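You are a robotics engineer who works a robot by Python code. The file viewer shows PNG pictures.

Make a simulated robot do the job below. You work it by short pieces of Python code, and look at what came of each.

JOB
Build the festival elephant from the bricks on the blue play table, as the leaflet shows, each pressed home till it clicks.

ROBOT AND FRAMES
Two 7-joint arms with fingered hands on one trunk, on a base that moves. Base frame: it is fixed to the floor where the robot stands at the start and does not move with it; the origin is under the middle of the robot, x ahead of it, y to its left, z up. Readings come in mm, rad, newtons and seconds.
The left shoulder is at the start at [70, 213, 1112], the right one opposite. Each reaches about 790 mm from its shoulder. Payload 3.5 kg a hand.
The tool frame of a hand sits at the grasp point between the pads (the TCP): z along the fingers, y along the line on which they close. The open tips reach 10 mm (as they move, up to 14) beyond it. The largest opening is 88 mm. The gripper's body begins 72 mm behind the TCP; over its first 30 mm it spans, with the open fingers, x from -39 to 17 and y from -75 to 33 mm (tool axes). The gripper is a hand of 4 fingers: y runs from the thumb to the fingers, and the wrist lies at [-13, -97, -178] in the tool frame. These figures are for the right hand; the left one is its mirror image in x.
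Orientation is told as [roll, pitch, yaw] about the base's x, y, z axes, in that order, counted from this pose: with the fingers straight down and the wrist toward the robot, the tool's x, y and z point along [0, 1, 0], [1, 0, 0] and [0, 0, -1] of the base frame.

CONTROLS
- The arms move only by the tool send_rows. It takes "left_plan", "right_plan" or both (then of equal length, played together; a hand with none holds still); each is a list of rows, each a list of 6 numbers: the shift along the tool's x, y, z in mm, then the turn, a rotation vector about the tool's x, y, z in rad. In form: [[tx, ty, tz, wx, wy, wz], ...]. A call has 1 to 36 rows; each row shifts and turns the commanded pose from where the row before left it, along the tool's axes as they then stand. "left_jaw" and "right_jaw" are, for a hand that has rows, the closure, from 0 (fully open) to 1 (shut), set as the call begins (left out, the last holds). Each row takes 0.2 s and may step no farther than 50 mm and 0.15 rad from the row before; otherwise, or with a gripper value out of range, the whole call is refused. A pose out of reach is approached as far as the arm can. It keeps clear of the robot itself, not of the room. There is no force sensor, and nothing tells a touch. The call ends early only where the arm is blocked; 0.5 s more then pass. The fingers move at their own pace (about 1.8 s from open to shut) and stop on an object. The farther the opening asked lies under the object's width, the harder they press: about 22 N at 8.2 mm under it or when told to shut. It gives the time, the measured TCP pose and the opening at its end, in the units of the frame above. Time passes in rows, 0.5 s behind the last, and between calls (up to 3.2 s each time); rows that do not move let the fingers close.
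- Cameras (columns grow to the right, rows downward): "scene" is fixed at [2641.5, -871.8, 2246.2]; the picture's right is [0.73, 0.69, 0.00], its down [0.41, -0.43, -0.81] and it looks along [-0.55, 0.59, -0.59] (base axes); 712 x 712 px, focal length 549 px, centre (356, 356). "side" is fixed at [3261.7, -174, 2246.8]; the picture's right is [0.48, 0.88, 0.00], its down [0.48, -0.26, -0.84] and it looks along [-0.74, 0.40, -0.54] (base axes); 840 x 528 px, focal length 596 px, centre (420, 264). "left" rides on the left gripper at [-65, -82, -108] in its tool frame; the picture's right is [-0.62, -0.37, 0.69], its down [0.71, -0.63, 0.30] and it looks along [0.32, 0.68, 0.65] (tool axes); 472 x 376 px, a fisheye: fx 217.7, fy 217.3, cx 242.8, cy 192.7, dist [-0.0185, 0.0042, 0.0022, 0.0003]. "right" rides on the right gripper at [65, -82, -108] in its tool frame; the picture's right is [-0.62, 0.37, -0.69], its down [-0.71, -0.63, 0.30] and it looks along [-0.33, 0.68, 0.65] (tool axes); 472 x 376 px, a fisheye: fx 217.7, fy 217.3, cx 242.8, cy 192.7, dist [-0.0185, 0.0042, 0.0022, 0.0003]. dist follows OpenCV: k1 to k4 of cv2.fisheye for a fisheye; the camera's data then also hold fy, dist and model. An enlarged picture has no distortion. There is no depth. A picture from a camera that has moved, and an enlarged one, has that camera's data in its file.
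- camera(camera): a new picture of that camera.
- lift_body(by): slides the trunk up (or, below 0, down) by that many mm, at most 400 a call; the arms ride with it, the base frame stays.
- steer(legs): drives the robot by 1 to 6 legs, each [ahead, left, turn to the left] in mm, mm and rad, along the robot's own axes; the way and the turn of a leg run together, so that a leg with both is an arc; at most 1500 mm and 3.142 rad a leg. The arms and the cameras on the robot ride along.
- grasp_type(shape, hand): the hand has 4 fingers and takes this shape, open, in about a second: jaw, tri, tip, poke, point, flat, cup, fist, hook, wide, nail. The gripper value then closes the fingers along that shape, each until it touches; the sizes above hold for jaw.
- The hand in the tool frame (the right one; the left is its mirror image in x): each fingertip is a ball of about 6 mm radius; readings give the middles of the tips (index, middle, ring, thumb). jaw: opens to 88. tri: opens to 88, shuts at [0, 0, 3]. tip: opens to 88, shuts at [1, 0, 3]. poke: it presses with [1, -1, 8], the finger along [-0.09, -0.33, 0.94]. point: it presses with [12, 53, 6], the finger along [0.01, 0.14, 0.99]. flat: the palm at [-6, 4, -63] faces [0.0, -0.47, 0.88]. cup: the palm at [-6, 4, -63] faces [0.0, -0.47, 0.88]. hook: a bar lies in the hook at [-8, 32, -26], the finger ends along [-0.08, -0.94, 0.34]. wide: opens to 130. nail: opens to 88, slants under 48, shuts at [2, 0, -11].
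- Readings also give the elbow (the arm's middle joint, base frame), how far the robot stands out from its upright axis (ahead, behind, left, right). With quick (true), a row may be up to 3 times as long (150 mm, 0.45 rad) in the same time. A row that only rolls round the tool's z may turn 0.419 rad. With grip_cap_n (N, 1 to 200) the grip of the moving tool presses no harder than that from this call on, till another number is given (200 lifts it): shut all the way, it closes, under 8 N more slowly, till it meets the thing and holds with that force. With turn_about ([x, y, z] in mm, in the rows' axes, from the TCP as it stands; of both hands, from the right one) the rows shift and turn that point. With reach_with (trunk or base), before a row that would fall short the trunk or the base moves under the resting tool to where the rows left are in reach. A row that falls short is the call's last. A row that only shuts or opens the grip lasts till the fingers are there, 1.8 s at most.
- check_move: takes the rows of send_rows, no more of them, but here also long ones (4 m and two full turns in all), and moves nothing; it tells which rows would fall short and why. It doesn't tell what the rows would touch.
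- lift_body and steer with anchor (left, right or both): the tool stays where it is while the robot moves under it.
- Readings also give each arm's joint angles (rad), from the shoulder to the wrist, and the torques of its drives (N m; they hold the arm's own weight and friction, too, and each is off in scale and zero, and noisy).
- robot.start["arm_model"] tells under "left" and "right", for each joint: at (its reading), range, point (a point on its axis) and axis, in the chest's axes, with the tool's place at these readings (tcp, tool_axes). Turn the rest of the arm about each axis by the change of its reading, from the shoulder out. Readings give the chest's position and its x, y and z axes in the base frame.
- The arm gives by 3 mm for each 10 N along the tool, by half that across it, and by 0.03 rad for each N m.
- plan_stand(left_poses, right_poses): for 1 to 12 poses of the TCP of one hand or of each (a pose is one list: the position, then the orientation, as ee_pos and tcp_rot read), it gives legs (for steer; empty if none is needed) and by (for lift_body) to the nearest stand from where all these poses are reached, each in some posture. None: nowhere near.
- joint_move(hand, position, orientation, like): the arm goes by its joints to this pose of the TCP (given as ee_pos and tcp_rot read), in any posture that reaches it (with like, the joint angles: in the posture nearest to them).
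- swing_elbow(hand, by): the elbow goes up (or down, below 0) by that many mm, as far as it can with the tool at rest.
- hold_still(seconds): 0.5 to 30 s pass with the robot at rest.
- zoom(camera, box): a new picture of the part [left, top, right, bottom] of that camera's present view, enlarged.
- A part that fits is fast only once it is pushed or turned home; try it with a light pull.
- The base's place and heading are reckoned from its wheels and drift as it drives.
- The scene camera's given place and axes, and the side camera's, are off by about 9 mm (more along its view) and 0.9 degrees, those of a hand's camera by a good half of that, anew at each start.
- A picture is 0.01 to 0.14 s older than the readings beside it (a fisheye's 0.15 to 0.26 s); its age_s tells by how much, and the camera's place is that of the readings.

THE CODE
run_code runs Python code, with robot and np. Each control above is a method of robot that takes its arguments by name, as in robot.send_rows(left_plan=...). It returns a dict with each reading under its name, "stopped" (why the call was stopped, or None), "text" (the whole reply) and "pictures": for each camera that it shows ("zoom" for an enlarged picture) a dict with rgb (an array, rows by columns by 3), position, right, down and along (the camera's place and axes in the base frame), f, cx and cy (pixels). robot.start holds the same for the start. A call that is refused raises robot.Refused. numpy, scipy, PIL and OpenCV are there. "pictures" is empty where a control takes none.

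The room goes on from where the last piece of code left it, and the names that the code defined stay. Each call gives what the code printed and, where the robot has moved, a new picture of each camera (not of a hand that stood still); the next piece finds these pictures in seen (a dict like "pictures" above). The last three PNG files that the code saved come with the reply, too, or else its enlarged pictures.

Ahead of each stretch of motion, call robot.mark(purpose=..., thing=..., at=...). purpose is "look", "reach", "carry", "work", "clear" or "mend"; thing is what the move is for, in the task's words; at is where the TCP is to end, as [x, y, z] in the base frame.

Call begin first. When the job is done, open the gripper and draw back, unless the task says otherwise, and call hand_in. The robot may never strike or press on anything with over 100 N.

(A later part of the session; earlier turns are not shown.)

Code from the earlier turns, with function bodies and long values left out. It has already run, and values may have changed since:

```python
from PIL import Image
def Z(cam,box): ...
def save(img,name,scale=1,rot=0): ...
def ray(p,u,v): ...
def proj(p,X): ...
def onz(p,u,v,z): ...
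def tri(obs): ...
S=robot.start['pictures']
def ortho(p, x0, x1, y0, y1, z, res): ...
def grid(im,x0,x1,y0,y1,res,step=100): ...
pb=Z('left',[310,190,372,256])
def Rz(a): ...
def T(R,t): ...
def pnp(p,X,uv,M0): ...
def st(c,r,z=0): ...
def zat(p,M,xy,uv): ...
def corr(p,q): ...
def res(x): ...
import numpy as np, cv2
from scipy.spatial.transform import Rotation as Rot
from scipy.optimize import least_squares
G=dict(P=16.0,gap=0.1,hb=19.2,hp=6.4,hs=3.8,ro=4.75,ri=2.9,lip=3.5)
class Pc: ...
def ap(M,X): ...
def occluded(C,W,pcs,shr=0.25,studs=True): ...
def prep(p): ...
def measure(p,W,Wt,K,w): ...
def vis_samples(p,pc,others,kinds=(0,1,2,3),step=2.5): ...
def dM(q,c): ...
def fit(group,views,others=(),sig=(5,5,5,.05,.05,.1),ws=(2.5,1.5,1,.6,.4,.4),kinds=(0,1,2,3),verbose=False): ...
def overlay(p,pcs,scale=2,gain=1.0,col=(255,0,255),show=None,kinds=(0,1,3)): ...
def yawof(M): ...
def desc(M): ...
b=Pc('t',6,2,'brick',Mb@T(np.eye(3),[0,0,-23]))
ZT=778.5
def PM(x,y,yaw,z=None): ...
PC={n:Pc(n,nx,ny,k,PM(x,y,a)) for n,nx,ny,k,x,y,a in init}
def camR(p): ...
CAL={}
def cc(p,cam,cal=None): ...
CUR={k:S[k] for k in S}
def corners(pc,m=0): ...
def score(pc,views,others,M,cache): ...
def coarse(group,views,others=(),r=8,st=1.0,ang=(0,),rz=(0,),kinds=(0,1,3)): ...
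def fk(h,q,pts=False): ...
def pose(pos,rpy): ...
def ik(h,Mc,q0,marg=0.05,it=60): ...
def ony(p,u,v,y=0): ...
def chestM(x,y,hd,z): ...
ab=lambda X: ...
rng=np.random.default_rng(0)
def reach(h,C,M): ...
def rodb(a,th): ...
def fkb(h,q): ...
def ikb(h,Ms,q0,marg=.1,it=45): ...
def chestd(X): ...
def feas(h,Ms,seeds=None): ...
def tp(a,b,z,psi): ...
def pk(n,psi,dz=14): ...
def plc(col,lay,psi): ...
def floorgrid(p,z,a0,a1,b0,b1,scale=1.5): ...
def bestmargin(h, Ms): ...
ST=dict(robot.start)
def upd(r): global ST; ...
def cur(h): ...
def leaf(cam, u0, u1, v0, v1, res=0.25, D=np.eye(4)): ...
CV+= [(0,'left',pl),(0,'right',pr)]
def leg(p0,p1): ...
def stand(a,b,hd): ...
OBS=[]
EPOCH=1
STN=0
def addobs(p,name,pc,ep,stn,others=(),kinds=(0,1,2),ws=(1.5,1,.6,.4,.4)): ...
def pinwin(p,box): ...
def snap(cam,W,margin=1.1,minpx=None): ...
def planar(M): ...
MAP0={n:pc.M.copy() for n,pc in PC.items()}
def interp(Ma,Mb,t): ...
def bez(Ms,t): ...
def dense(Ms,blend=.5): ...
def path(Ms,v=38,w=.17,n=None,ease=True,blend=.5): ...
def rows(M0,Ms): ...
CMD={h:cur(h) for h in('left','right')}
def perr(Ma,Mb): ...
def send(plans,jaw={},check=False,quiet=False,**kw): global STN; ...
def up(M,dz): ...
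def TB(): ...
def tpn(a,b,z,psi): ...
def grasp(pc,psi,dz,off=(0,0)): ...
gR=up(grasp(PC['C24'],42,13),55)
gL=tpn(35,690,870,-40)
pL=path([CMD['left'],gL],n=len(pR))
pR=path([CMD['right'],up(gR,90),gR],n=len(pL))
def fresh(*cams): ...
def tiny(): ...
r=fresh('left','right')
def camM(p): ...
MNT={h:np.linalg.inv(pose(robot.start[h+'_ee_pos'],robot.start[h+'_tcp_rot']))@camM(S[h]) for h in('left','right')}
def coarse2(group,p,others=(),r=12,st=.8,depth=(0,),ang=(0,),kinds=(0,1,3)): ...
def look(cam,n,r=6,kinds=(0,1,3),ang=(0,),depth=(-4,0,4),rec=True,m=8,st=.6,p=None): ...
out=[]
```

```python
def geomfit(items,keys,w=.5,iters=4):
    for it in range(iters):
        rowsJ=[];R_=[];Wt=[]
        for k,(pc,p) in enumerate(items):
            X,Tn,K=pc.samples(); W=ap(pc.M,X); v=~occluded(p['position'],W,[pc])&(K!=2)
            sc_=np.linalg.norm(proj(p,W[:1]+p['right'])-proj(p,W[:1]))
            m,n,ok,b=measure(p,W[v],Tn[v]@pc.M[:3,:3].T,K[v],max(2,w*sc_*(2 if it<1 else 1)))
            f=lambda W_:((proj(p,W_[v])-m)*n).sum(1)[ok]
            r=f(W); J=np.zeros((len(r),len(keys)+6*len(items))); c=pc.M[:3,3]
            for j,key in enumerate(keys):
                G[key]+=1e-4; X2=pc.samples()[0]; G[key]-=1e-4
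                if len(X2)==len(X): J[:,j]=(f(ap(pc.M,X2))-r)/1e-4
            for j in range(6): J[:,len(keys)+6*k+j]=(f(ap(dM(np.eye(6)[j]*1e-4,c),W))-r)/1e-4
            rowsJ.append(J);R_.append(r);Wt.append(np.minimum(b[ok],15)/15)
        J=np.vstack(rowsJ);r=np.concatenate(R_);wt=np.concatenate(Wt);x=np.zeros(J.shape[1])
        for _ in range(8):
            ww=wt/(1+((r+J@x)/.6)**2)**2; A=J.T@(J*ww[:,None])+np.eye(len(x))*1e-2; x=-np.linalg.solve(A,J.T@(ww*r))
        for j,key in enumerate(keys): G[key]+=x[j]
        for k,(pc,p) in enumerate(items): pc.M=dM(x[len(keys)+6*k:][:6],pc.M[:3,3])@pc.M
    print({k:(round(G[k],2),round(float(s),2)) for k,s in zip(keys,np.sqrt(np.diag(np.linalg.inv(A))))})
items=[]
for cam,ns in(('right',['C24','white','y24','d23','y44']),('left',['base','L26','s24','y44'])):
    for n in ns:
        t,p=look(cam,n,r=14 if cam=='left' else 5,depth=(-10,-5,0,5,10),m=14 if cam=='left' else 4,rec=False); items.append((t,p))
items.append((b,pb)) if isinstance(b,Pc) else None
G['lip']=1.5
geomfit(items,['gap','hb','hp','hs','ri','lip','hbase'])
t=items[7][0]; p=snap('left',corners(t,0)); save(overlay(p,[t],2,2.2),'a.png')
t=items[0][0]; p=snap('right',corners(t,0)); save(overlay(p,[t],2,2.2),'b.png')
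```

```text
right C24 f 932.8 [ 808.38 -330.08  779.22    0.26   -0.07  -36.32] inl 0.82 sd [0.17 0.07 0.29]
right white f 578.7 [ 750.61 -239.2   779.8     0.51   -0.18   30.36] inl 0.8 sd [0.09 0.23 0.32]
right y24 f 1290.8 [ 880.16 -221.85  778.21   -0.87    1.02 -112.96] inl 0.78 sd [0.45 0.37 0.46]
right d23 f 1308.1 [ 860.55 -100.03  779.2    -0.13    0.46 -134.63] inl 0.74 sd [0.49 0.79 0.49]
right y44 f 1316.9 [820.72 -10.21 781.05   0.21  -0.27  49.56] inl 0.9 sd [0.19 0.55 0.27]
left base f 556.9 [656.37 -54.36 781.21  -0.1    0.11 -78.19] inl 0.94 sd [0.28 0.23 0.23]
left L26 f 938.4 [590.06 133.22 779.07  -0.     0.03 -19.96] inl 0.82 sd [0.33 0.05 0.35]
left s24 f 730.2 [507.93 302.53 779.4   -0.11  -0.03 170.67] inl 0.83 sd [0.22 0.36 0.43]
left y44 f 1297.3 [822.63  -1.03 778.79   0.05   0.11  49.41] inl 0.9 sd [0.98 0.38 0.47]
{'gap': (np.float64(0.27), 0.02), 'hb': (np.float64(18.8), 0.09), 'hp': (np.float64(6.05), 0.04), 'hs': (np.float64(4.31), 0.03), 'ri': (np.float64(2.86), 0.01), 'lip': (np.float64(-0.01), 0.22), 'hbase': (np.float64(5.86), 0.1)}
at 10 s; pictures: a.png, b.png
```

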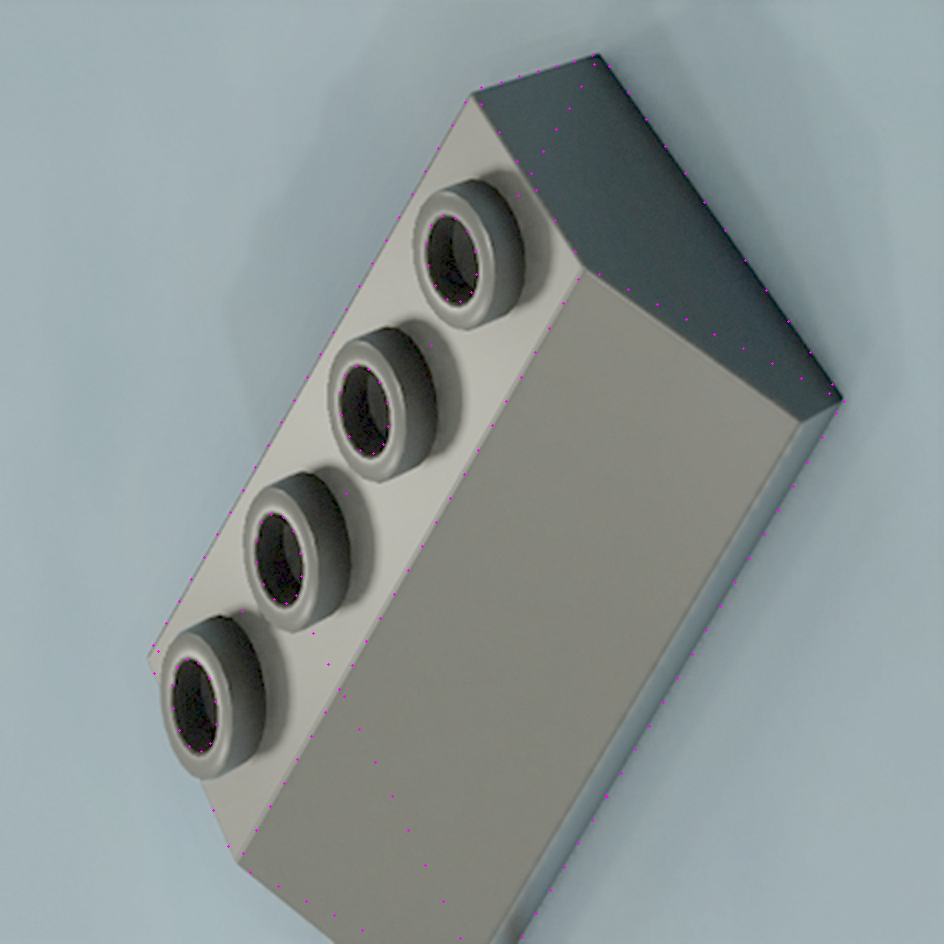

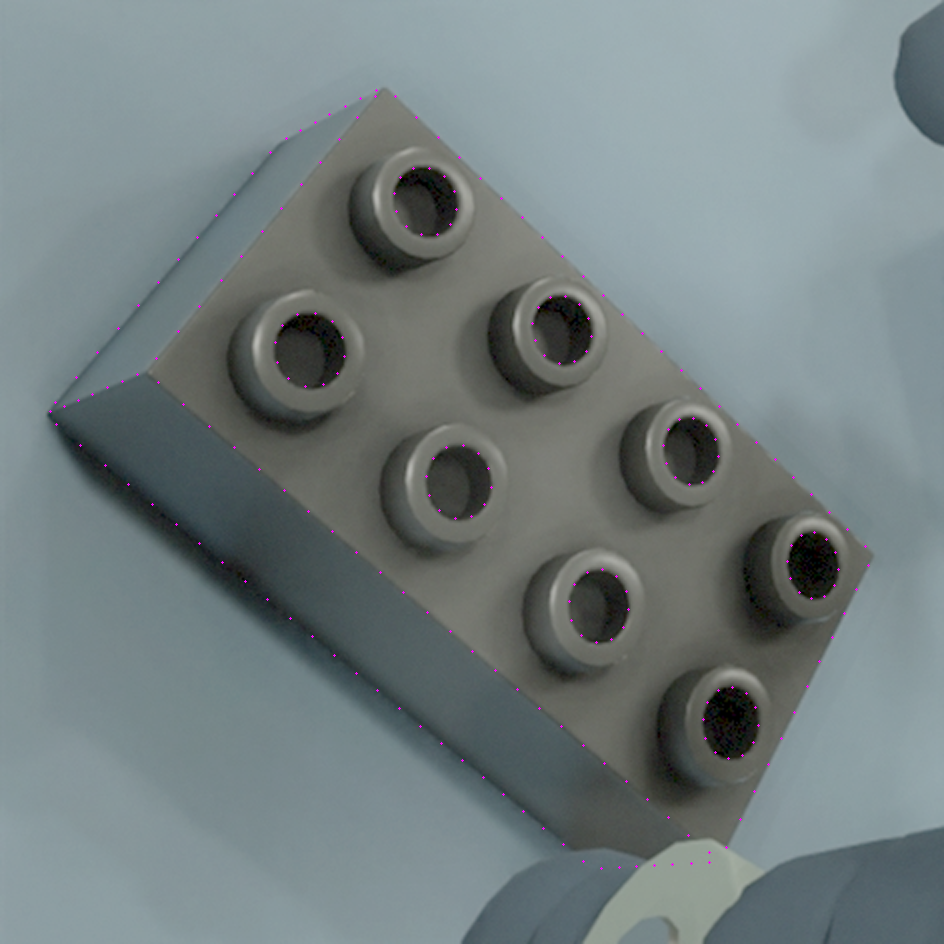

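```python
G['lip']=6.0
geomfit(items,['gap','hb','hp','hs','ri','lip','hbase'])
G.update(hb=19.2,hp=6.4,hbase=6.4,gap=.22,hs=4.35,ri=2.87,lip=round(G['lip']+.3,1))
OBS.clear(); _S=STN
for i,(ep,cam,p) in enumerate(CV):
    p=cc(p,cam); t=Pc('base',12,6,'base',MAP0['base'].copy()); coarse2(t,p,r=6,depth=(-4,0,4),kinds=(1,))
    t,f=addobs(p,'base',t,0,(cam,i//2),kinds=(0,1)); print(cam,desc(t.M),round(f['inl'],2))
for cam,ns in(('right',['C24','white','y24','d23','y44','base']),('left',['base','L26','s24','y44','white'])):
    for n in ns: t,p=look(cam,n,r=14 if cam=='left' else 5,depth=(-10,-5,0,5,10),ang=(-1,0,1),m=14 if cam=='left' else 5)
def E6(q): return T(Rot.from_rotvec(q[3:6]).as_matrix(),q[:3])
def bundle(verbose=True,sp=1.0,sr=.002):
    global ZT
    names=sorted({o['name'] for o in OBS}); stns=sorted({o['stn'] for o in OBS},key=str); eps=sorted({o['ep'] for o in OBS}-{EPOCH})
    P0={n:next(o for o in OBS[::-1] if o['name']==n) for n in names}
    P0={n:planar(o['raw']@E6(CAL[o['cam']])@o['Mc']) for n,o in P0.items()}
    iN=13;iE=iN+3*len(names);iS=iE+3*len(eps); nx=iS+6*len(stns)
    def un(x):
        Mp={n:T(Rz(x[iN+3*i+2])@P0[n][:3,:3],np.r_[P0[n][:2,3]+x[iN+3*i:iN+3*i+2],x[12]]) for i,n in enumerate(names)}
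        De={e:dM(np.r_[x[iE+3*i:iE+3*i+2],0,0,0,x[iE+3*i+2]],np.array([650,-50,0.])) for i,e in enumerate(eps)};De[EPOCH]=np.eye(4)
        return Mp,De
    def rs(x):
        Mp,De=un(x); r=[]
        for o in OBS:
            k=stns.index(o['stn']); C=De[o['ep']]@o['raw']@E6(x[iS+6*k:iS+6*k+6])@E6(x[0:6] if o['cam']=='left' else x[6:12])
            Mc=np.linalg.inv(C)@Mp[o['name']]
            q=np.r_[o['Rw']@(ap(Mc,o['cl'])-ap(o['Mc'],o['cl'])),o['Rw']@cv2.Rodrigues(Mc[:3,:3]@o['Mc'][:3,:3].T)[0].ravel()]
            e=o['L']@q; r.append(e/np.sqrt(1+e@e/40)/2)
        r.append(x[:12]/np.tile([4,4,4,.007,.007,.007],2)); r.append(x[iS:]/np.tile([sp]*3+[sr]*3,len(stns))); r.append(x[iE:iS]/np.tile([50,50,.1],len(eps)))
        return np.concatenate(r)
    x0=np.zeros(nx);x0[:6]=CAL['left'];x0[6:12]=CAL['right'];x0[12]=ZT
    def rs0(x):
        return rs(x)
    xs=np.r_[np.tile([1,1,1,.003,.003,.003],2),1,np.tile([1,1,.01],len(names)+len(eps)),np.tile([1,1,1,.003,.003,.003],len(stns))]
    r=least_squares(rs,x0,x_scale=xs,max_nfev=40); x=r.x; sd=np.sqrt(np.diag(np.linalg.inv(r.jac.T@r.jac)))
    CAL['left']=x[:6].copy();CAL['right']=x[6:12].copy();ZT=x[12]; Mp,De=un(x)
    if verbose:
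        k=[1,1,1,57.3,57.3,57.3]; print('L',x[:6]*k,'sd',sd[:6]*k);print('R',x[6:12]*k,'sd',sd[6:12]*k);print('ZT',ZT,sd[12],'cost',r.cost,'drift',x[iE:iS]*np.tile([1,1,57.3],len(eps)))
        print('chi',np.round([np.linalg.norm(r.fun[6*i:6*i+6]) for i in range(len(OBS))],1))
        if verbose>1:
            for i,s in enumerate(stns): print(s,x[iS+6*i:iS+6*i+6]*k)
    return Mp
Mp=bundle(2)
for n in Mp: print(n,desc(Mp[n]))
tiny()
```

```text
{'gap': (np.float64(0.28), 0.02), 'hb': (np.float64(18.79), 0.09), 'hp': (np.float64(6.05), 0.04), 'hs': (np.float64(4.31), 0.02), 'ri': (np.float64(2.86), 0.01), 'lip': (np.float64(6.28), 0.19), 'hbase': (np.float64(5.86), 0.1)}
left [657.46 -50.56 777.81  -0.25  -0.18 -77.16] 1.0
right [654.35 -52.67 779.96   0.41   0.11 -77.13] 0.99
left [658.79 -50.16 777.46  -0.23   0.02 -77.22] 0.97
right [655.68 -51.54 782.09   0.42   0.12 -77.12] 1.0
right C24 f 911.1 [ 808.43 -330.01  778.64    0.32   -0.06  -36.34] inl 0.95 sd [0.16 0.07 0.25]
right white f 567.0 [ 750.72 -238.87  778.98    0.62   -0.38   30.24] inl 0.97 sd [0.08 0.2  0.28]
right y24 f 1290.8 [ 879.37 -222.77  778.66    0.06    0.32 -113.37] inl 0.94 sd [0.52 0.42 0.52]
right d23 f 1288.7 [ 859.51 -101.5   779.52   -0.11    0.31 -134.64] inl 0.8 sd [0.47 0.78 0.47]
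right y44 f 1316.9 [821.03  -9.19 780.04   0.22  -0.26  49.56] inl 0.92 sd [0.18 0.53 0.26]
right base f 275.7 [655.39 -64.51 780.38   0.38   0.3  -78.18] inl 0.86 sd [0.08 0.29 0.18]
left base f 556.9 [657.7  -55.47 778.68  -0.11  -0.   -78.28] inl 0.99 sd [0.26 0.22 0.21]
left L26 f 938.4 [590.05 133.17 778.5   -0.07   0.03 -19.94] inl 0.91 sd [0.35 0.05 0.36]
left s24 f 730.2 [508.14 303.14 778.32  -0.13  -0.8  170.67] inl 0.88 sd [0.21 0.32 0.4 ]
left y44 f 1297.3 [823.77  -1.47 777.69   0.07   0.15  49.46] inl 0.92 sd [0.92 0.35 0.44]
left white f 1031.0 [ 752.85 -230.35  778.34   -0.33    0.15   30.25] inl 0.84 sd [0.64 0.74 0.35]
L [ 2.67  2.06  0.8  -0.14 -0.14  0.22] sd [2.87 3.29 2.55 0.24 0.14 0.23]
R [ 2.82 -0.17 -1.49 -0.16 -0.03 -0.09] sd [3.09 2.92 3.37 0.28 0.24 0.3 ]
ZT 778.9629873947292 2.9178726155045758 cost 34.141238606365086 drift [-2.15 -5.35 -1.12]
chi [0.6 3.2 0.6 3.2 0.3 3.2 0.4 3.2 3.2 3.2 0.4 0.3 1.2 0.6 0.8]
('left', 0) [-0.29 -0.4   0.34  0.04 -0.07  0.04]
('left', 1) [-0.06  0.23 -0.71 -0.02  0.04 -0.04]
('left', 11) [ 0.52  0.3   0.42 -0.03  0.01  0.02]
('right', 0) [ 0.   -0.01 -0.    0.   -0.    0.  ]
('right', 1) [ 0.   -0.02 -0.    0.    0.    0.  ]
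('right', 11) [ 0.17  0.02 -0.09 -0.02 -0.   -0.01]
C24 [ 805.37 -329.89  778.96    0.      0.    -35.95]
L26 [589.49 131.16 778.96   0.     0.   -19.84]
base [657.66 -57.49 778.96   0.     0.   -78.21]
d23 [3582062.85 6131063.91     778.96       0.         0.       -13.65]
s24 [507.46 300.57 778.96   0.     0.   170.62]
white [ 752.65 -231.72  778.96    0.      0.     30.33]
y24 [ 875.34 -222.43  778.96    0.      0.   -113.08]
y44 [822.7   -2.83 778.96   0.     0.    49.56]
at 10 s; pictures: t.png
```

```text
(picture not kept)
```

```python
import inspect
def bundle(verbose=True,sp=1.0,sr=.002):
    global ZT
    names=sorted({o['name'] for o in OBS}); stns=sorted({o['stn'] for o in OBS},key=str); eps=sorted({o['ep'] for o in OBS}-{EPOCH})
    P0={n:next(o for o in OBS[::-1] if o['name']==n) for n in names}
    P0={n:planar(o['raw']@E6(CAL[o['cam']])@o['Mc']) for n,o in P0.items()}
    iN=13;iE=iN+3*len(names);iS=iE+3*len(eps); nx=iS+6*len(stns); wts=np.ones(len(OBS))
    def un(x):
        Mp={n:T(Rz(x[iN+3*i+2])@P0[n][:3,:3],np.r_[P0[n][:2,3]+x[iN+3*i:iN+3*i+2],x[12]]) for i,n in enumerate(names)}
        De={e:dM(np.r_[x[iE+3*i:iE+3*i+2],0,0,0,x[iE+3*i+2]],np.array([650,-50,0.])) for i,e in enumerate(eps)};De[EPOCH]=np.eye(4)
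        return Mp,De
    def rs(x):
        Mp,De=un(x); r=[]; Cs={'left':E6(x[0:6]),'right':E6(x[6:12])}; Ss=[E6(x[iS+6*k:iS+6*k+6]) for k in range(len(stns))]
        for o,w in zip(OBS,wts):
            C=De[o['ep']]@o['raw']@Ss[stns.index(o['stn'])]@Cs[o['cam']]
            Mc=np.linalg.inv(C)@Mp[o['name']]
            q=np.r_[o['Rw']@(ap(Mc,o['cl'])-ap(o['Mc'],o['cl'])),o['Rw']@cv2.Rodrigues(Mc[:3,:3]@o['Mc'][:3,:3].T)[0].ravel()]
            r.append(w*(o['L']@q)/2)
        r.append(x[:12]/np.tile([4,4,4,.007,.007,.007],2)); r.append(x[iS:]/np.tile([sp]*3+[sr]*3,len(stns))); r.append(x[iE:iS]/np.tile([50,50,.1],len(eps)))
        return np.concatenate(r)
    x=np.zeros(nx);x[:6]=CAL['left'];x[6:12]=CAL['right'];x[12]=ZT
    for it in range(4):
        r=rs(x); J=np.stack([(rs(x+np.eye(nx)[i]*1e-5)-r)/1e-5 for i in range(nx)],1); x=x-np.linalg.solve(J.T@J,J.T@r)
        chi=np.linalg.norm(rs(x)[:6*len(OBS)].reshape(-1,6),axis=1)/wts
        if it>0: wts=1/np.sqrt(1+(chi/3)**2)
    sd=np.sqrt(np.diag(np.linalg.inv(J.T@J)))
    CAL['left']=x[:6].copy();CAL['right']=x[6:12].copy();ZT=x[12]; Mp,De=un(x)
    if verbose:
        k=[1,1,1,57.3,57.3,57.3]; print('L',x[:6]*k,'sd',sd[:6]*k);print('R',x[6:12]*k,'sd',sd[6:12]*k);print('ZT',ZT,sd[12],'drift',x[iE:iS]*np.tile([1,1,57.3],len(eps)))
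        print('chi',np.round(chi,1))
        if verbose>1:
            for i,s in enumerate(stns): print(s,x[iS+6*i:iS+6*i+6]*k)
    return Mp
Mp=bundle(2)
for n in Mp: print(n,desc(Mp[n]))
```

```text
L [ 2.74  2.05  0.64 -0.1  -0.16  0.24] sd [2.32 1.79 2.19 0.19 0.12 0.18]
R [ 5.65 -5.61  4.17 -0.62  0.14 -0.03] sd [2.53 1.65 2.47 0.19 0.12 0.18]
ZT 779.1292312132256 2.876148831573129 drift [-1.9  -6.13 -1.08]
chi [0.5 0.7 0.7 0.5 0.7 0.8 0.7 0.5 0.8 2.1 1.3 0.5 1.2 0.4 1.1]
('left', 0) [-0.39 -0.22  0.27  0.02 -0.06  0.04]
('left', 1) [-0.11  0.39 -0.8  -0.03  0.05 -0.04]
('left', 11) [ 0.67 -0.04  0.57  0.    0.    0.01]
('right', 0) [ 0.5  -0.31 -0.14  0.01  0.    0.02]
('right', 1) [-0.36  0.37  0.55 -0.07 -0.01 -0.04]
('right', 11) [ 0.22 -0.41 -0.15  0.01  0.02  0.02]
C24 [ 810.58 -323.95  779.13    0.      0.    -36.29]
L26 [589.53 130.53 779.13   0.     0.   -19.87]
base [657.68 -58.23 779.13   0.     0.   -78.21]
d23 [ 861.47  -96.04  779.13    0.      0.   -134.61]
s24 [507.61 299.86 779.13   0.     0.   170.57]
white [ 752.92 -233.1   779.13    0.      0.     30.31]
y24 [ 881.11 -217.15  779.13    0.      0.   -113.41]
y44 [823.16  -3.85 779.13   0.     0.    49.55]
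at 10 s; pictures: none, as the robot has not moved
```

```python
NOM={'right':T(MNT['right'][:3,:3],[65,-82,-108]),'left':T(MNT['left'][:3,:3],[-65,-82,-108])}
def toolof(p): return camM(p)@np.linalg.inv(NOM[p['cam']])   # TCP pose that goes with this picture
def drawtips(im,p,h,scale,Mt=None):
    Mt=toolof(p) if Mt is None else Mt
    for tip in ST[h+'_fingertips']:
        c=ap(Mt,tip); d=c-p['position']; d/=np.linalg.norm(d); e1=np.cross(d,[0,0,1.]);e1/=np.linalg.norm(e1);e2=np.cross(d,e1)
        for a in np.arange(0,6.28,.15):
            u,v=proj(p,c+6*(np.cos(a)*e1+np.sin(a)*e2))*scale; cv2.circle(im,(int(u),int(v)),1,(255,255,0),-1)
    return im
ims=[]
for h,idx in(('right',[3]),('right',[0,1]),('left',[3]),('left',[0,1])):
    Mt=toolof(cc(CUR[h],h)); c=ap(Mt,np.array(ST[h+'_fingertips'])[idx]); p=snap(h,np.vstack([c+12,c-12]))
    ims.append(drawtips(overlay(p,[],1,1.8),p,h,1))
save(np.vstack([np.hstack(ims[:2]),np.hstack(ims[2:])]),'a.png',1.3)
```

```text
at 10 s; pictures: a.png
```

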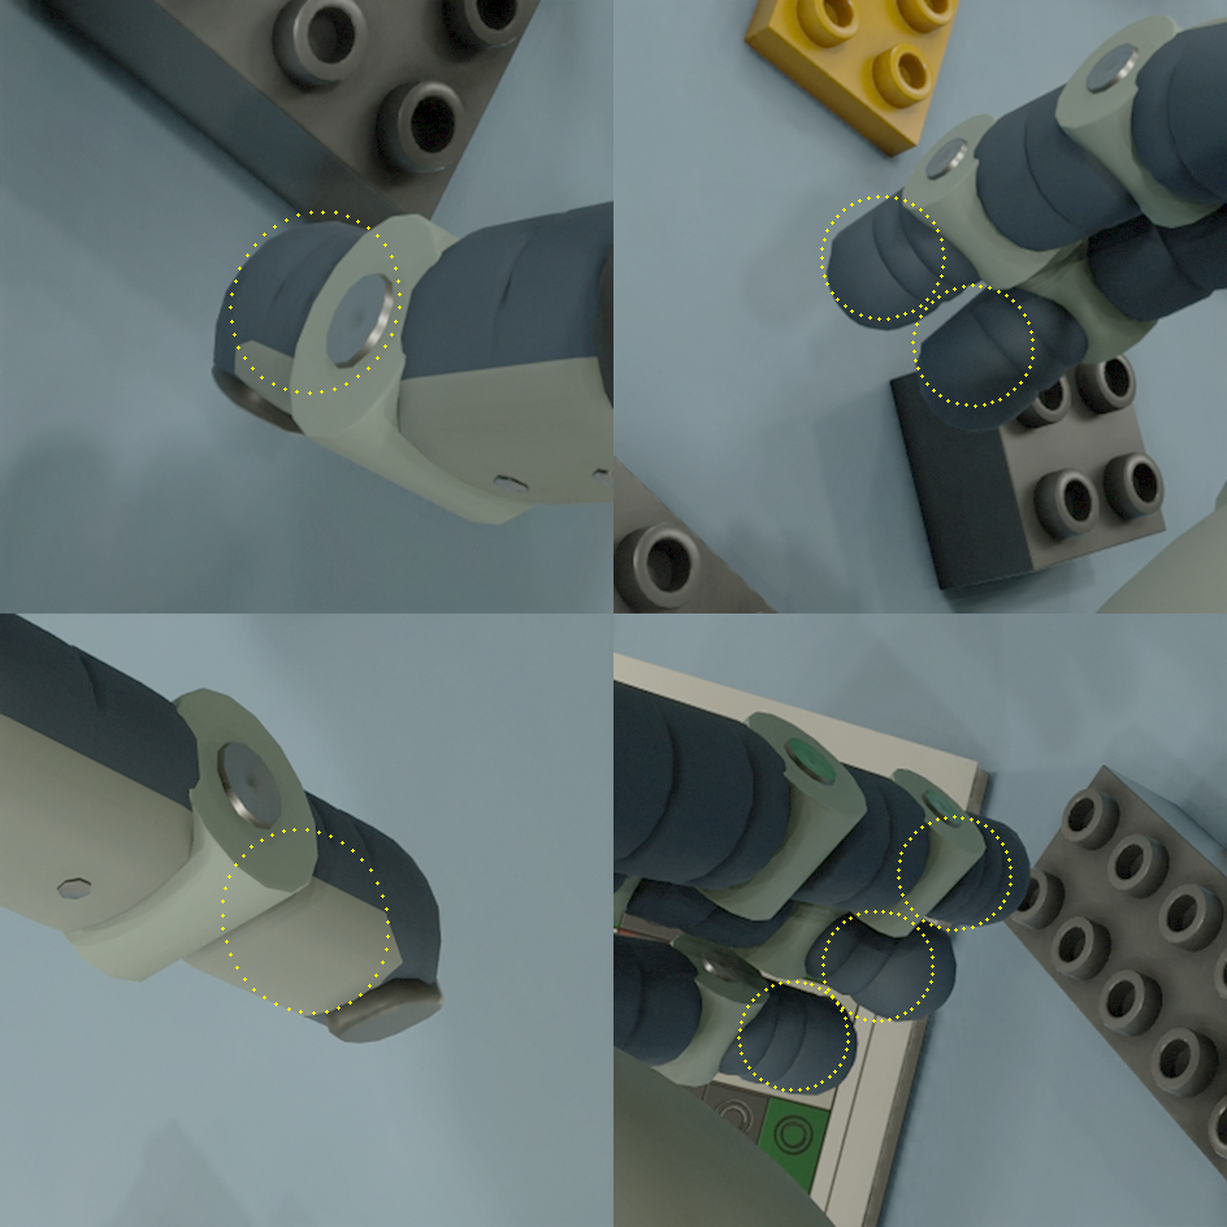

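```python
TIPS=[]
for h,idx,uvs,off in(('right',[3],[(298,314)],(0,0)),('right',[0,1],[(889,269),(978,368)],(472,0)),('left',[3],[(354,915)],(0,472)),('left',[0,1],[(974,870),(900,965)],(472,472))):
    Mt=toolof(cc(CUR[h],h)); c=ap(Mt,np.array(ST[h+'_fingertips'])[idx]); p=snap(h,np.vstack([c+12,c-12]))
    for i,uv in zip(idx,uvs):
        d=camR(p).T@ray(p,uv[0]/1.3-off[0],uv[1]/1.3-off[1]); TIPS.append((h,np.array(ST[h+'_fingertips'][i]),d))
def tipres(x):
    r=[]
    for h,tip,d in TIPS:
        c=ap(np.linalg.inv(NOM[h]@E6(x[:6] if h=='left' else x[6:12])),tip); r+=list(np.cross(c,d)/.8)
    return np.array(r)
def bundle(verbose=True,sp=0.8,sr=.0015):
    global ZT
    names=sorted({o['name'] for o in OBS}); stns=sorted({o['stn'] for o in OBS},key=str); eps=sorted({o['ep'] for o in OBS}-{EPOCH})
    P0={n:next(o for o in OBS[::-1] if o['name']==n) for n in names}
    P0={n:planar(o['raw']@E6(CAL[o['cam']])@o['Mc']) for n,o in P0.items()}
    iN=13;iE=iN+3*len(names);iS=iE+3*len(eps); nx=iS+6*len(stns); wts=np.ones(len(OBS))
    def un(x):
        Mp={n:T(Rz(x[iN+3*i+2])@P0[n][:3,:3],np.r_[P0[n][:2,3]+x[iN+3*i:iN+3*i+2],x[12]]) for i,n in enumerate(names)}
        De={e:dM(np.r_[x[iE+3*i:iE+3*i+2],0,0,0,x[iE+3*i+2]],np.array([650,-50,0.])) for i,e in enumerate(eps)};De[EPOCH]=np.eye(4)
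        return Mp,De
    def rs(x):
        Mp,De=un(x); r=[]; Cs={'left':E6(x[0:6]),'right':E6(x[6:12])}; Ss=[E6(x[iS+6*k:iS+6*k+6]) for k in range(len(stns))]
        for o,w in zip(OBS,wts):
            C=De[o['ep']]@o['raw']@Ss[stns.index(o['stn'])]@Cs[o['cam']]
            Mc=np.linalg.inv(C)@Mp[o['name']]
            q=np.r_[o['Rw']@(ap(Mc,o['cl'])-ap(o['Mc'],o['cl'])),o['Rw']@cv2.Rodrigues(Mc[:3,:3]@o['Mc'][:3,:3].T)[0].ravel()]
            r.append(w*(o['L']@q)/2)
        r.append(x[:12]/np.tile([4,4,4,.007,.007,.007],2)); r.append(x[iS:]/np.tile([sp]*3+[sr]*3,len(stns))); r.append(x[iE:iS]/np.tile([50,50,.1],len(eps))); r.append(tipres(x))
        return np.concatenate(r)
    x=np.zeros(nx);x[:6]=CAL['left'];x[6:12]=CAL['right'];x[12]=ZT
    for it in range(4):
        r=rs(x); J=np.stack([(rs(x+np.eye(nx)[i]*1e-5)-r)/1e-5 for i in range(nx)],1); x=x-np.linalg.solve(J.T@J,J.T@r)
        chi=np.linalg.norm(rs(x)[:6*len(OBS)].reshape(-1,6),axis=1)/wts
        if it>0: wts=1/np.sqrt(1+(chi/3)**2)
    sd=np.sqrt(np.diag(np.linalg.inv(J.T@J)))
    CAL['left']=x[:6].copy();CAL['right']=x[6:12].copy();ZT=x[12]; Mp,De=un(x)
    if verbose:
        k=[1,1,1,57.3,57.3,57.3]; print('L',x[:6]*k,'sd',sd[:6]*k);print('R',x[6:12]*k,'sd',sd[6:12]*k);print('ZT',ZT,sd[12],'drift',x[iE:iS]*np.tile([1,1,57.3],len(eps)))
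        print('chi',np.round(chi,1),'tips',np.linalg.norm(tipres(x).reshape(-1,3),axis=1)*.8)
        if verbose>1:
            for i,s in enumerate(stns): print(s,x[iS+6*i:iS+6*i+6]*k)
    return Mp
Mp=bundle()
Dm=Mp['base']@np.linalg.inv(planar(MAP0['base']))
for n,pc in PC.items():
    pc.M=Dm@planar(MAP0[n])
    if n in Mp: print(n,perr(Mp[n],pc.M)); pc.M=Mp[n]
g=grasp(PC['C24'],42,15); print(desc(g),perr(g,CMD['right']))
r=send({'right':path([CMD['right'],interp(up(g,30),CMD['right'],.3),g],v=25)})
r=send({'right':[g]},jaw={'right':1.0})
print(ST['right_fingertips'],ST['right_joint torques'])
fresh('right'); p=snap('right',corners(PC['C24'],10)); save(drawtips(overlay(p,[PC['C24']],2,1.7),p,'right',2),'a.png')
```

```text
L [ 0.24  2.67  1.07 -0.   -0.12  0.32] sd [0.52 0.57 1.06 0.12 0.09 0.1 ]
R [ 5.93 -7.3   3.63 -0.68  0.14  0.05] sd [0.5  0.57 1.17 0.12 0.08 0.1 ]
ZT 780.3501461491078 0.853594846120346 drift [-1.93 -6.27 -1.09]
chi [0.7 0.7 0.9 0.5 0.7 0.8 0.7 0.5 0.9 2.1 1.3 0.5 1.2 0.4 1. ] tips [1.31 0.91 1.08 1.01 0.32 0.18]
C24 [ 0.23  0.27  0.    0.    0.   -0.23]
d23 [ 0.07 -0.31 -0.    0.    0.   -0.15]
L26 [-6.09  2.13 -0.03  0.    0.   -0.72]
white [ 0.15 -0.1  -0.    0.    0.   -0.03]
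y24 [ 0.11  0.16 -0.01  0.    0.   -0.25]
y44 [-0.15 -0.37  0.02  0.    0.   -0.03]
base [-0.  0. -0.  0.  0. -0.]
s24 [-1.14  0.03  2.41  0.    0.   -0.25]
[ 810.63 -323.07  795.35  180.      0.    143.59] [  6.82   8.01 -51.13   0.     0.     0.25]
right 5 rows; err [-0.13 -0.93  1.75  0.07  0.09 -0.13] w 58.4 q [ 2.27  2.33  0.56  1.82  0.69  0.15 -2.33] chest z 1248.5
right 1 rows; err [-0.53 -0.93  1.85 -0.02  0.16 -0.13] w 25.3 q [ 2.27  2.33  0.56  1.82  0.69  0.15 -2.33] chest z 1248.5
[[8.5, 16.2, 4.0], [-7.3, 16.4, 3.0], [-21.2, -5.2, -48.0], [-0.2, -22.2, 1.9]] [-0.63, -7.26, 4.98, 2.54, -0.67, -0.31, 0.0]
at 13 s; pictures: scene, right, side, a.png
```

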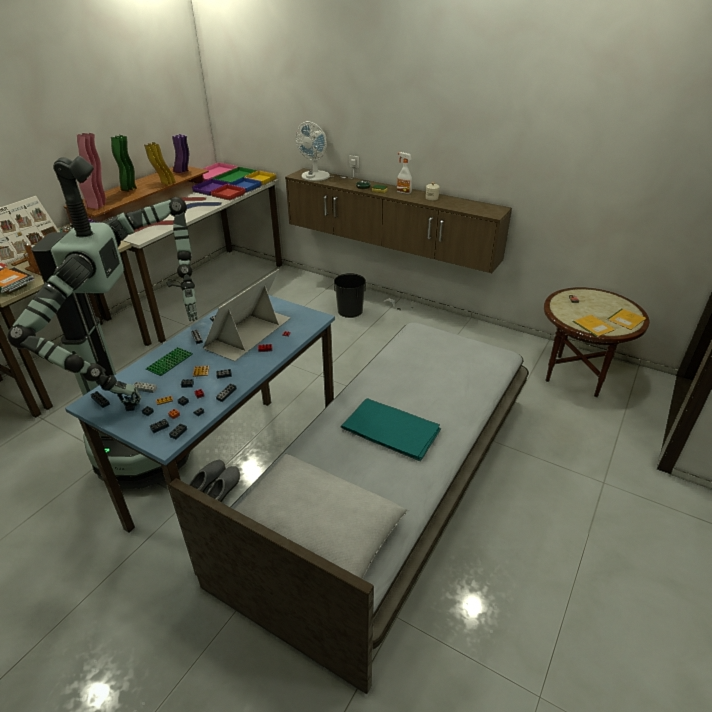

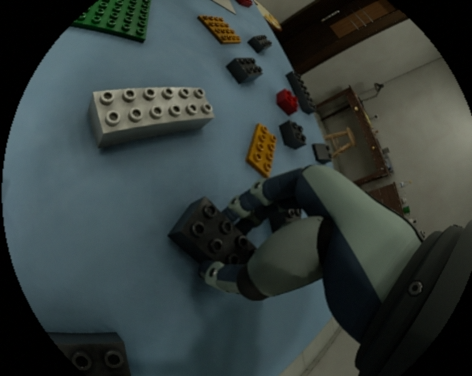

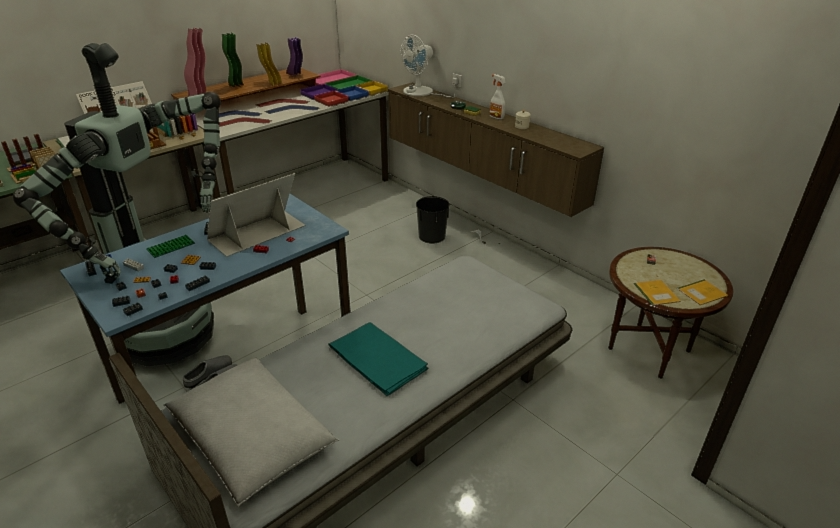

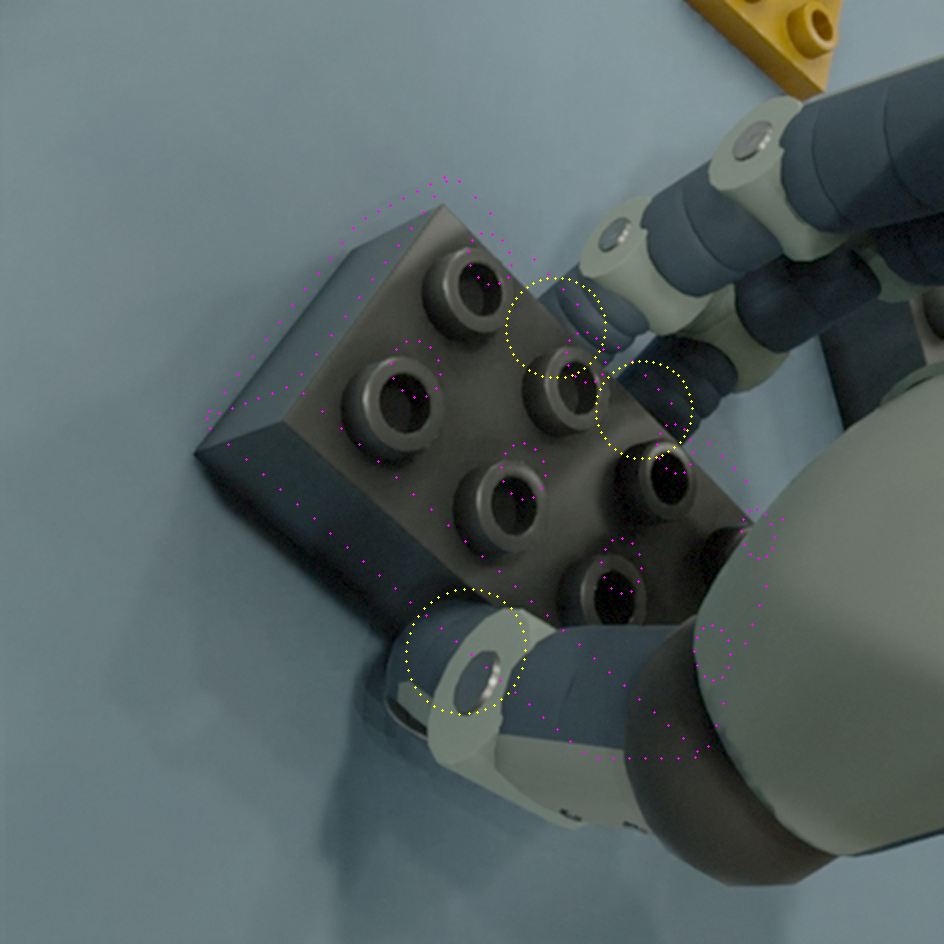

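```python
def handcaps(h,Mt):
    t=np.array(ST[h+'_fingertips']); sx=1 if h=='right' else -1; C=[]
    th=t[3]; b1=np.array([-3*sx,-44,-62.]); m=th+(b1-th)*.25+[0,-3,0]
    C+=[(th,m,7.5),(m,th+(b1-th)*.6,9.),(th+(b1-th)*.72,b1,16),(b1,np.array([-8*sx,-45,-100.]),24)]
    for f in t[:3]:
        if f[2]<-25: continue
        k=np.array([f[0]-2*sx,max(f[1]+12,38),-30.]); C+=[(f,k,7.5),(k,np.array([f[0]-4*sx,20,-70.]),9)]
    return [(ap(Mt,a),ap(Mt,b),r) for a,b,r in C]
def hs(cam,W,**k):
    p=snap(cam,W,**k); p['caps']=[]
    for h in('left','right'):
        p['caps']+=handcaps(h,toolof(p) if h==cam else cur(h))
    return p
HELD={}
def inhand(h,n,r=4,show=True,depth=(-2,0,2),ang=(-2,0,2)):
    pc=PC[n]; Mt=toolof(cc(CUR[h],h))
    if (h,n) in HELD: pc.M=Mt@HELD[h,n]
    p=hs(h,corners(pc,4))
    if r: coarse2(pc,p,r=r,st=.4,depth=depth,ang=ang)
    f=fit(pc,[p],sig=(3,3,3,.05,.05,.05),ws=(1.2,.8,.5,.35,.3,.3),kinds=(0,1,3))
    HELD[h,n]=np.linalg.inv(Mt)@pc.M
    print('in hand',n,desc(np.diag([1,-1,-1,1.])@HELD[h,n]),'inl',round(f['inl'],2),'n',f['n'],'sd',f['sd']*[1,1,1,57,57,57])
    return p
p=inhand('right','C24'); print(desc(PC['C24'].M)); save(overlay(p,[PC['C24']],2,1.7),'a.png')
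hb,hp=19.2,6.4
PLAN={'leg2a':(5.5,2.5,hp),'leg1a':(1.5,2.5,hp)}
def target(pc,col,row,z,yaw): return PC['base'].M@T(Rz(np.radians(yaw)),[(col-5.5)*16,(row-2.5)*16,z])
def pick_yaw(h,n,col,row,z,psi,opts):
    best=None
    for y in opts:
        Mt=target(PC[n],col,row,z,y)@np.linalg.inv(HELD[h,n]); ps=np.degrees(np.arctan2(Mt[1,1],Mt[0,1]))-(yawof(PC['base'].M)+90)
        e=abs((ps-psi+180)%360-180)
        if best is None or e<best[0]: best=(e,y)
    assert best[0]<20,best
    return best[1]
GOAL={}
GOAL['C24']=(5.5,2.5,hp,pick_yaw('right','C24',5.5,2.5,hp,90,(90,-90)))
def tgt(n): return target(PC[n],*GOAL[n])
BIAS={'left':np.eye(4),'right':np.eye(4)}
def rebase(h):
    CMD[h]=interp(cur(h),toolof(cc(CUR[h],h)),.5)
rebase('right')
hov=up(tgt('C24'),14)@np.linalg.inv(HELD['right','C24'])
pR=path([CMD['right'],up(CMD['right'],70),up(hov,55),hov]); print(send({'right':pR},check=True))
robot.mark(purpose='carry',thing='dark grey 2x4 brick (step 2)',at=[float(x) for x in up(hov,-14)[:3,3]])
r=send({'right':pR})
```

```text
in hand C24 [ -1.1    2.84 -17.72  -0.13  -0.81 179.85] inl 0.89 n 141 sd [0.21 0.11 0.29 0.35 0.25 0.17]
[ 810.04 -326.5   779.59   -0.13   -0.57  -36.55]
every row is in reach
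right fingertips at the last pose, as now bent (base frame): [[644.0, -41.0, 813.0], [659.0, -38.0, 813.0], [677.0, -56.0, 864.0], [660.0, -76.0, 814.0]]
right 12 rows; err [-1.78 -0.81 -1.79 -0.27 -0.18 -0.11] w 20.6 q [ 1.57  0.83  0.53  2.08 -0.1   0.33 -1.86] chest z 1251.5
at 17 s; pictures: scene, right, side, a.png
```

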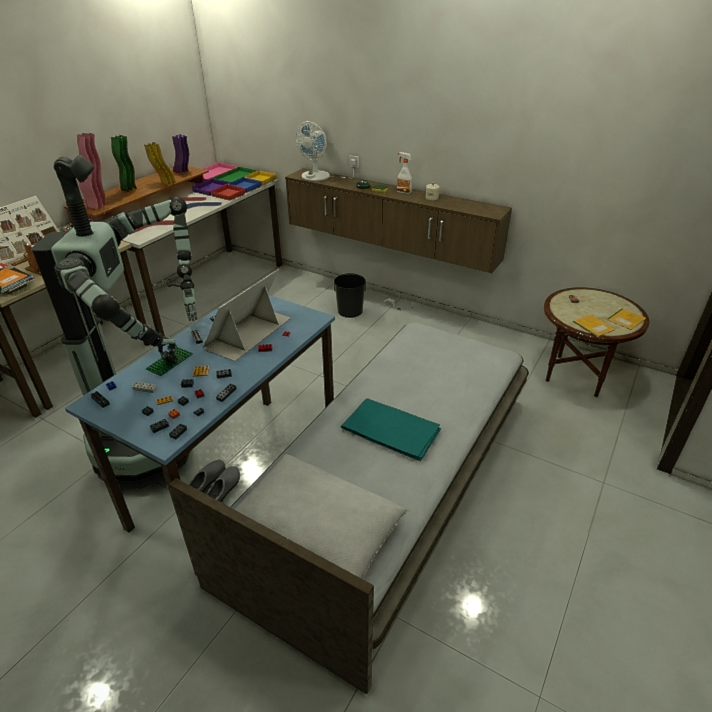

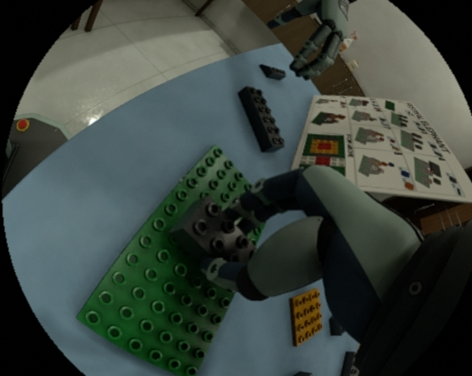

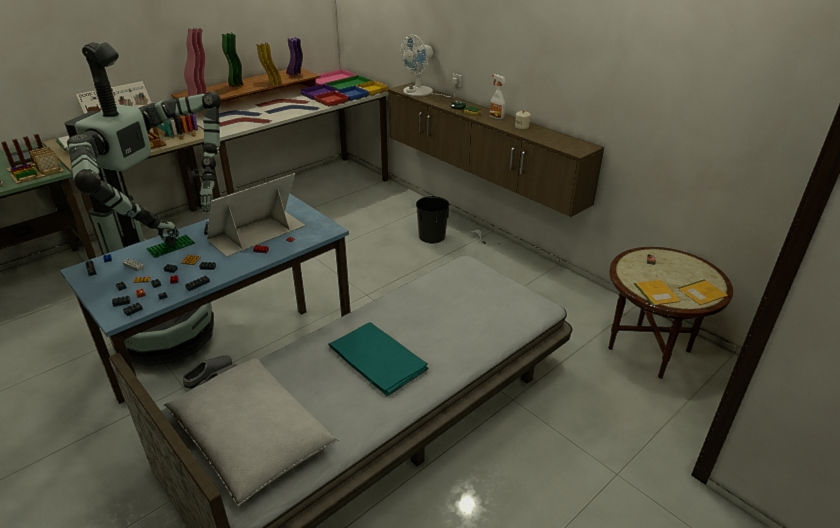

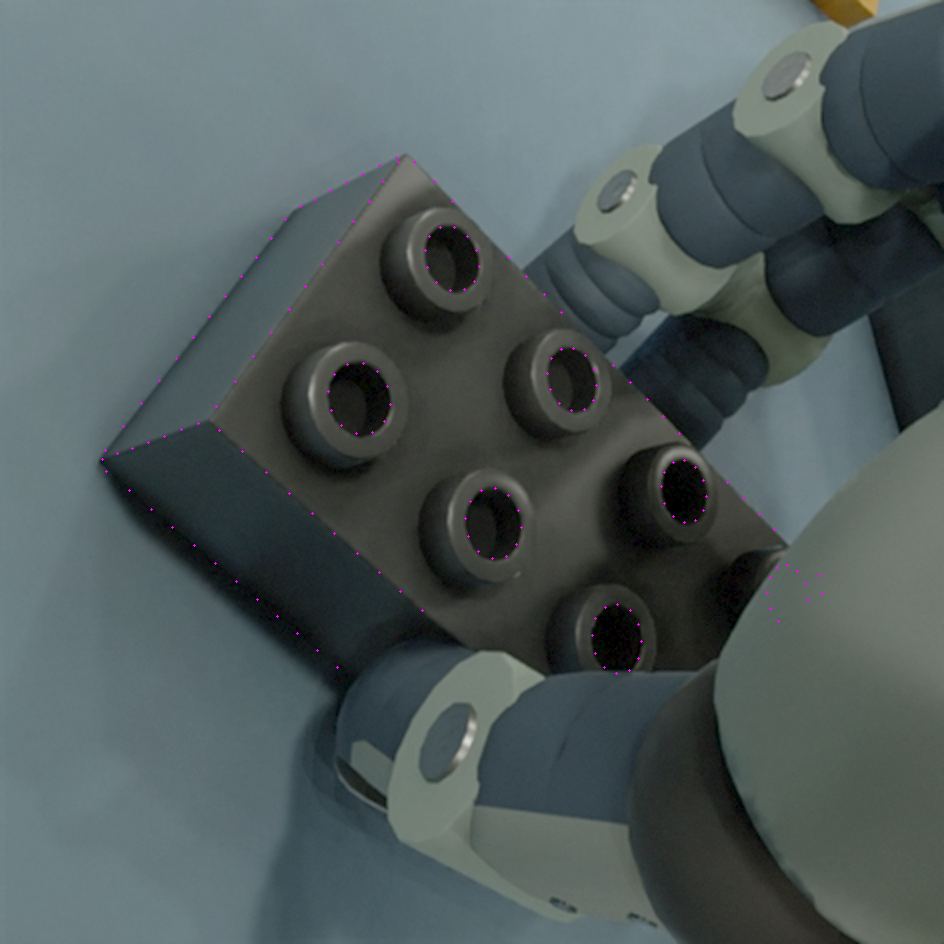

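```python
PLACED=[]
def struct(): return [PC['base']]+[PC[n] for n in PLACED]
def moved(p,D):
    o=dict(p); o['position']=ap(D,p['position'])
    for k in('right','down','along'): o[k]=D[:3,:3]@p[k]
    o['caps']=[(ap(D,a),ap(D,b),r) for a,b,r in p.get('caps',[])]
    return o
def register(cam,extra=(),r=3,W=None,rec=False):
    """fit the built structure in this camera; returns correction D (camera->map) and the picture"""
    grp=[Pc(s.name,s.nx,s.ny,s.kind,s.M.copy()) for s in struct()]
    W=np.vstack([corners(s) for s in grp]) if W is None else W
    p=hs(cam,W,margin=1.03)
    if r: coarse2(grp,p,extra,r=r,st=.5,depth=(-2,0,2))
    f=fit(grp,[p],extra,sig=(3,3,3,.01,.01,.01),ws=(1.2,.8,.5,.4,.35),kinds=(0,1))
    D=PC['base'].M@np.linalg.inv(grp[0].M)
    if rec:
        Cm=T(camR(p),p['position']); OBS.append(dict(cam=cam,raw=camM(p),Mc=np.linalg.inv(Cm)@grp[0].M,cl=ap(np.linalg.inv(grp[0].M),f['c']),Rw=Cm[:3,:3],L=np.linalg.cholesky(f['A']).T,name='base',ep=EPOCH,stn=(cam,STN+10)))
    print(' reg',cam,perr(grp[0].M,PC['base'].M),'inl',round(f['inl'],2),'n',f['n'],'sd',f['sd'][:3])
    return D,moved(p,D)
def relerr(n):
    E=np.linalg.inv(PC['base'].M)@PC[n].M; Tg=np.linalg.inv(PC['base'].M)@tgt(n); return perr(E,Tg)
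def near(n,m):
    Tg=tgt(n); a,b=PC[n].half
    return ap(Tg,[[sx*(a+m),sy*(b+m),z] for sx in(-1,1) for sy in(-1,1) for z in(-min(GOAL[n][2],25),20)])
def assess(h,n,held=True,r=3,obs=True,rec=False,show=True,m=26):
    o='left' if h=='right' else 'right'; pc=PC[n]; fresh(h,o) if obs else fresh(h)
    Mt=toolof(cc(CUR[h],h))
    if held: pc.M=Mt@HELD[h,n]
    D,ps=register(h,[pc],W=near(n,m),rec=rec)
    if held: pc.M=D@pc.M
    p=moved(hs(h,corners(pc,3)),D)
    if r: coarse2(pc,p,struct(),r=r,st=.4,depth=(-2,0,2),ang=(-3,0,3))
    f=fit(pc,[p],struct(),sig=(3,3,3,.08,.08,.08),ws=(1.5,1.2,.8,.5,.35,.3,.3),kinds=(0,1,3)); print(' own ',relerr(n),'inl',round(f['inl'],2),'n',f['n'])
    views=[p]
    if obs:
        D2,ps2=register(o,[pc],rec=rec); p2=moved(hs(o,ap(np.linalg.inv(D2),corners(pc,6))),D2); views.append(p2)
        f=fit(pc,views,struct(),sig=(2,2,2,.05,.05,.05),ws=(1,.7,.5,.35,.3),kinds=(0,1,3)); print(' both',relerr(n),'inl',round(f['inl'],2),'n',f['n'],'sd',f['sd']*[1,1,1,57,57,57])
    TOOL[h]=D@Mt
    if held:
        Hn=np.linalg.inv(TOOL[h])@pc.M; print(' slip in hand',perr(np.diag([1,-1,-1,1.])@Hn,np.diag([1,-1,-1,1.])@HELD[h,n]),'w',ST[h+'_width']); HELD[h,n]=Hn
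    if show: save(np.hstack([overlay(v,struct()+[pc],1.5,1.7) for v in views]),'a.png')
    return views
TOOL={}
v=assess('right','C24',rec=True); print(ST['right_fingertips'])
save(np.hstack([overlay(x,[],1.5,1.7) for x in v]),'b.png')
```

```text
reg right [-0.33 -1.46 -1.85 -0.04 -0.   -0.04] inl 0.93 n 461 sd [0.06 0.08 0.15]
 own  [-1.36 -1.65 14.52 -1.66 -1.06 -1.79] inl 0.93 n 142
 reg left [-0.   -2.16  0.43 -0.02  0.07 -0.08] inl 0.99 n 771 sd [0.21 0.18 0.17]
 both [-1.39 -1.65 14.46 -1.74 -1.07 -1.75] inl 0.84 n 172 sd [0.05 0.09 0.13 0.23 0.24 0.16]
 slip in hand [ 0.05 -0.82  0.37  0.73 -1.7  -1.78] w 20.6
[[6.4, 15.7, 2.8], [-8.5, 15.7, 3.3], [-21.5, -3.9, -55.2], [0.8, -22.0, 1.8]]
at 17 s; pictures: a.png, b.png
```

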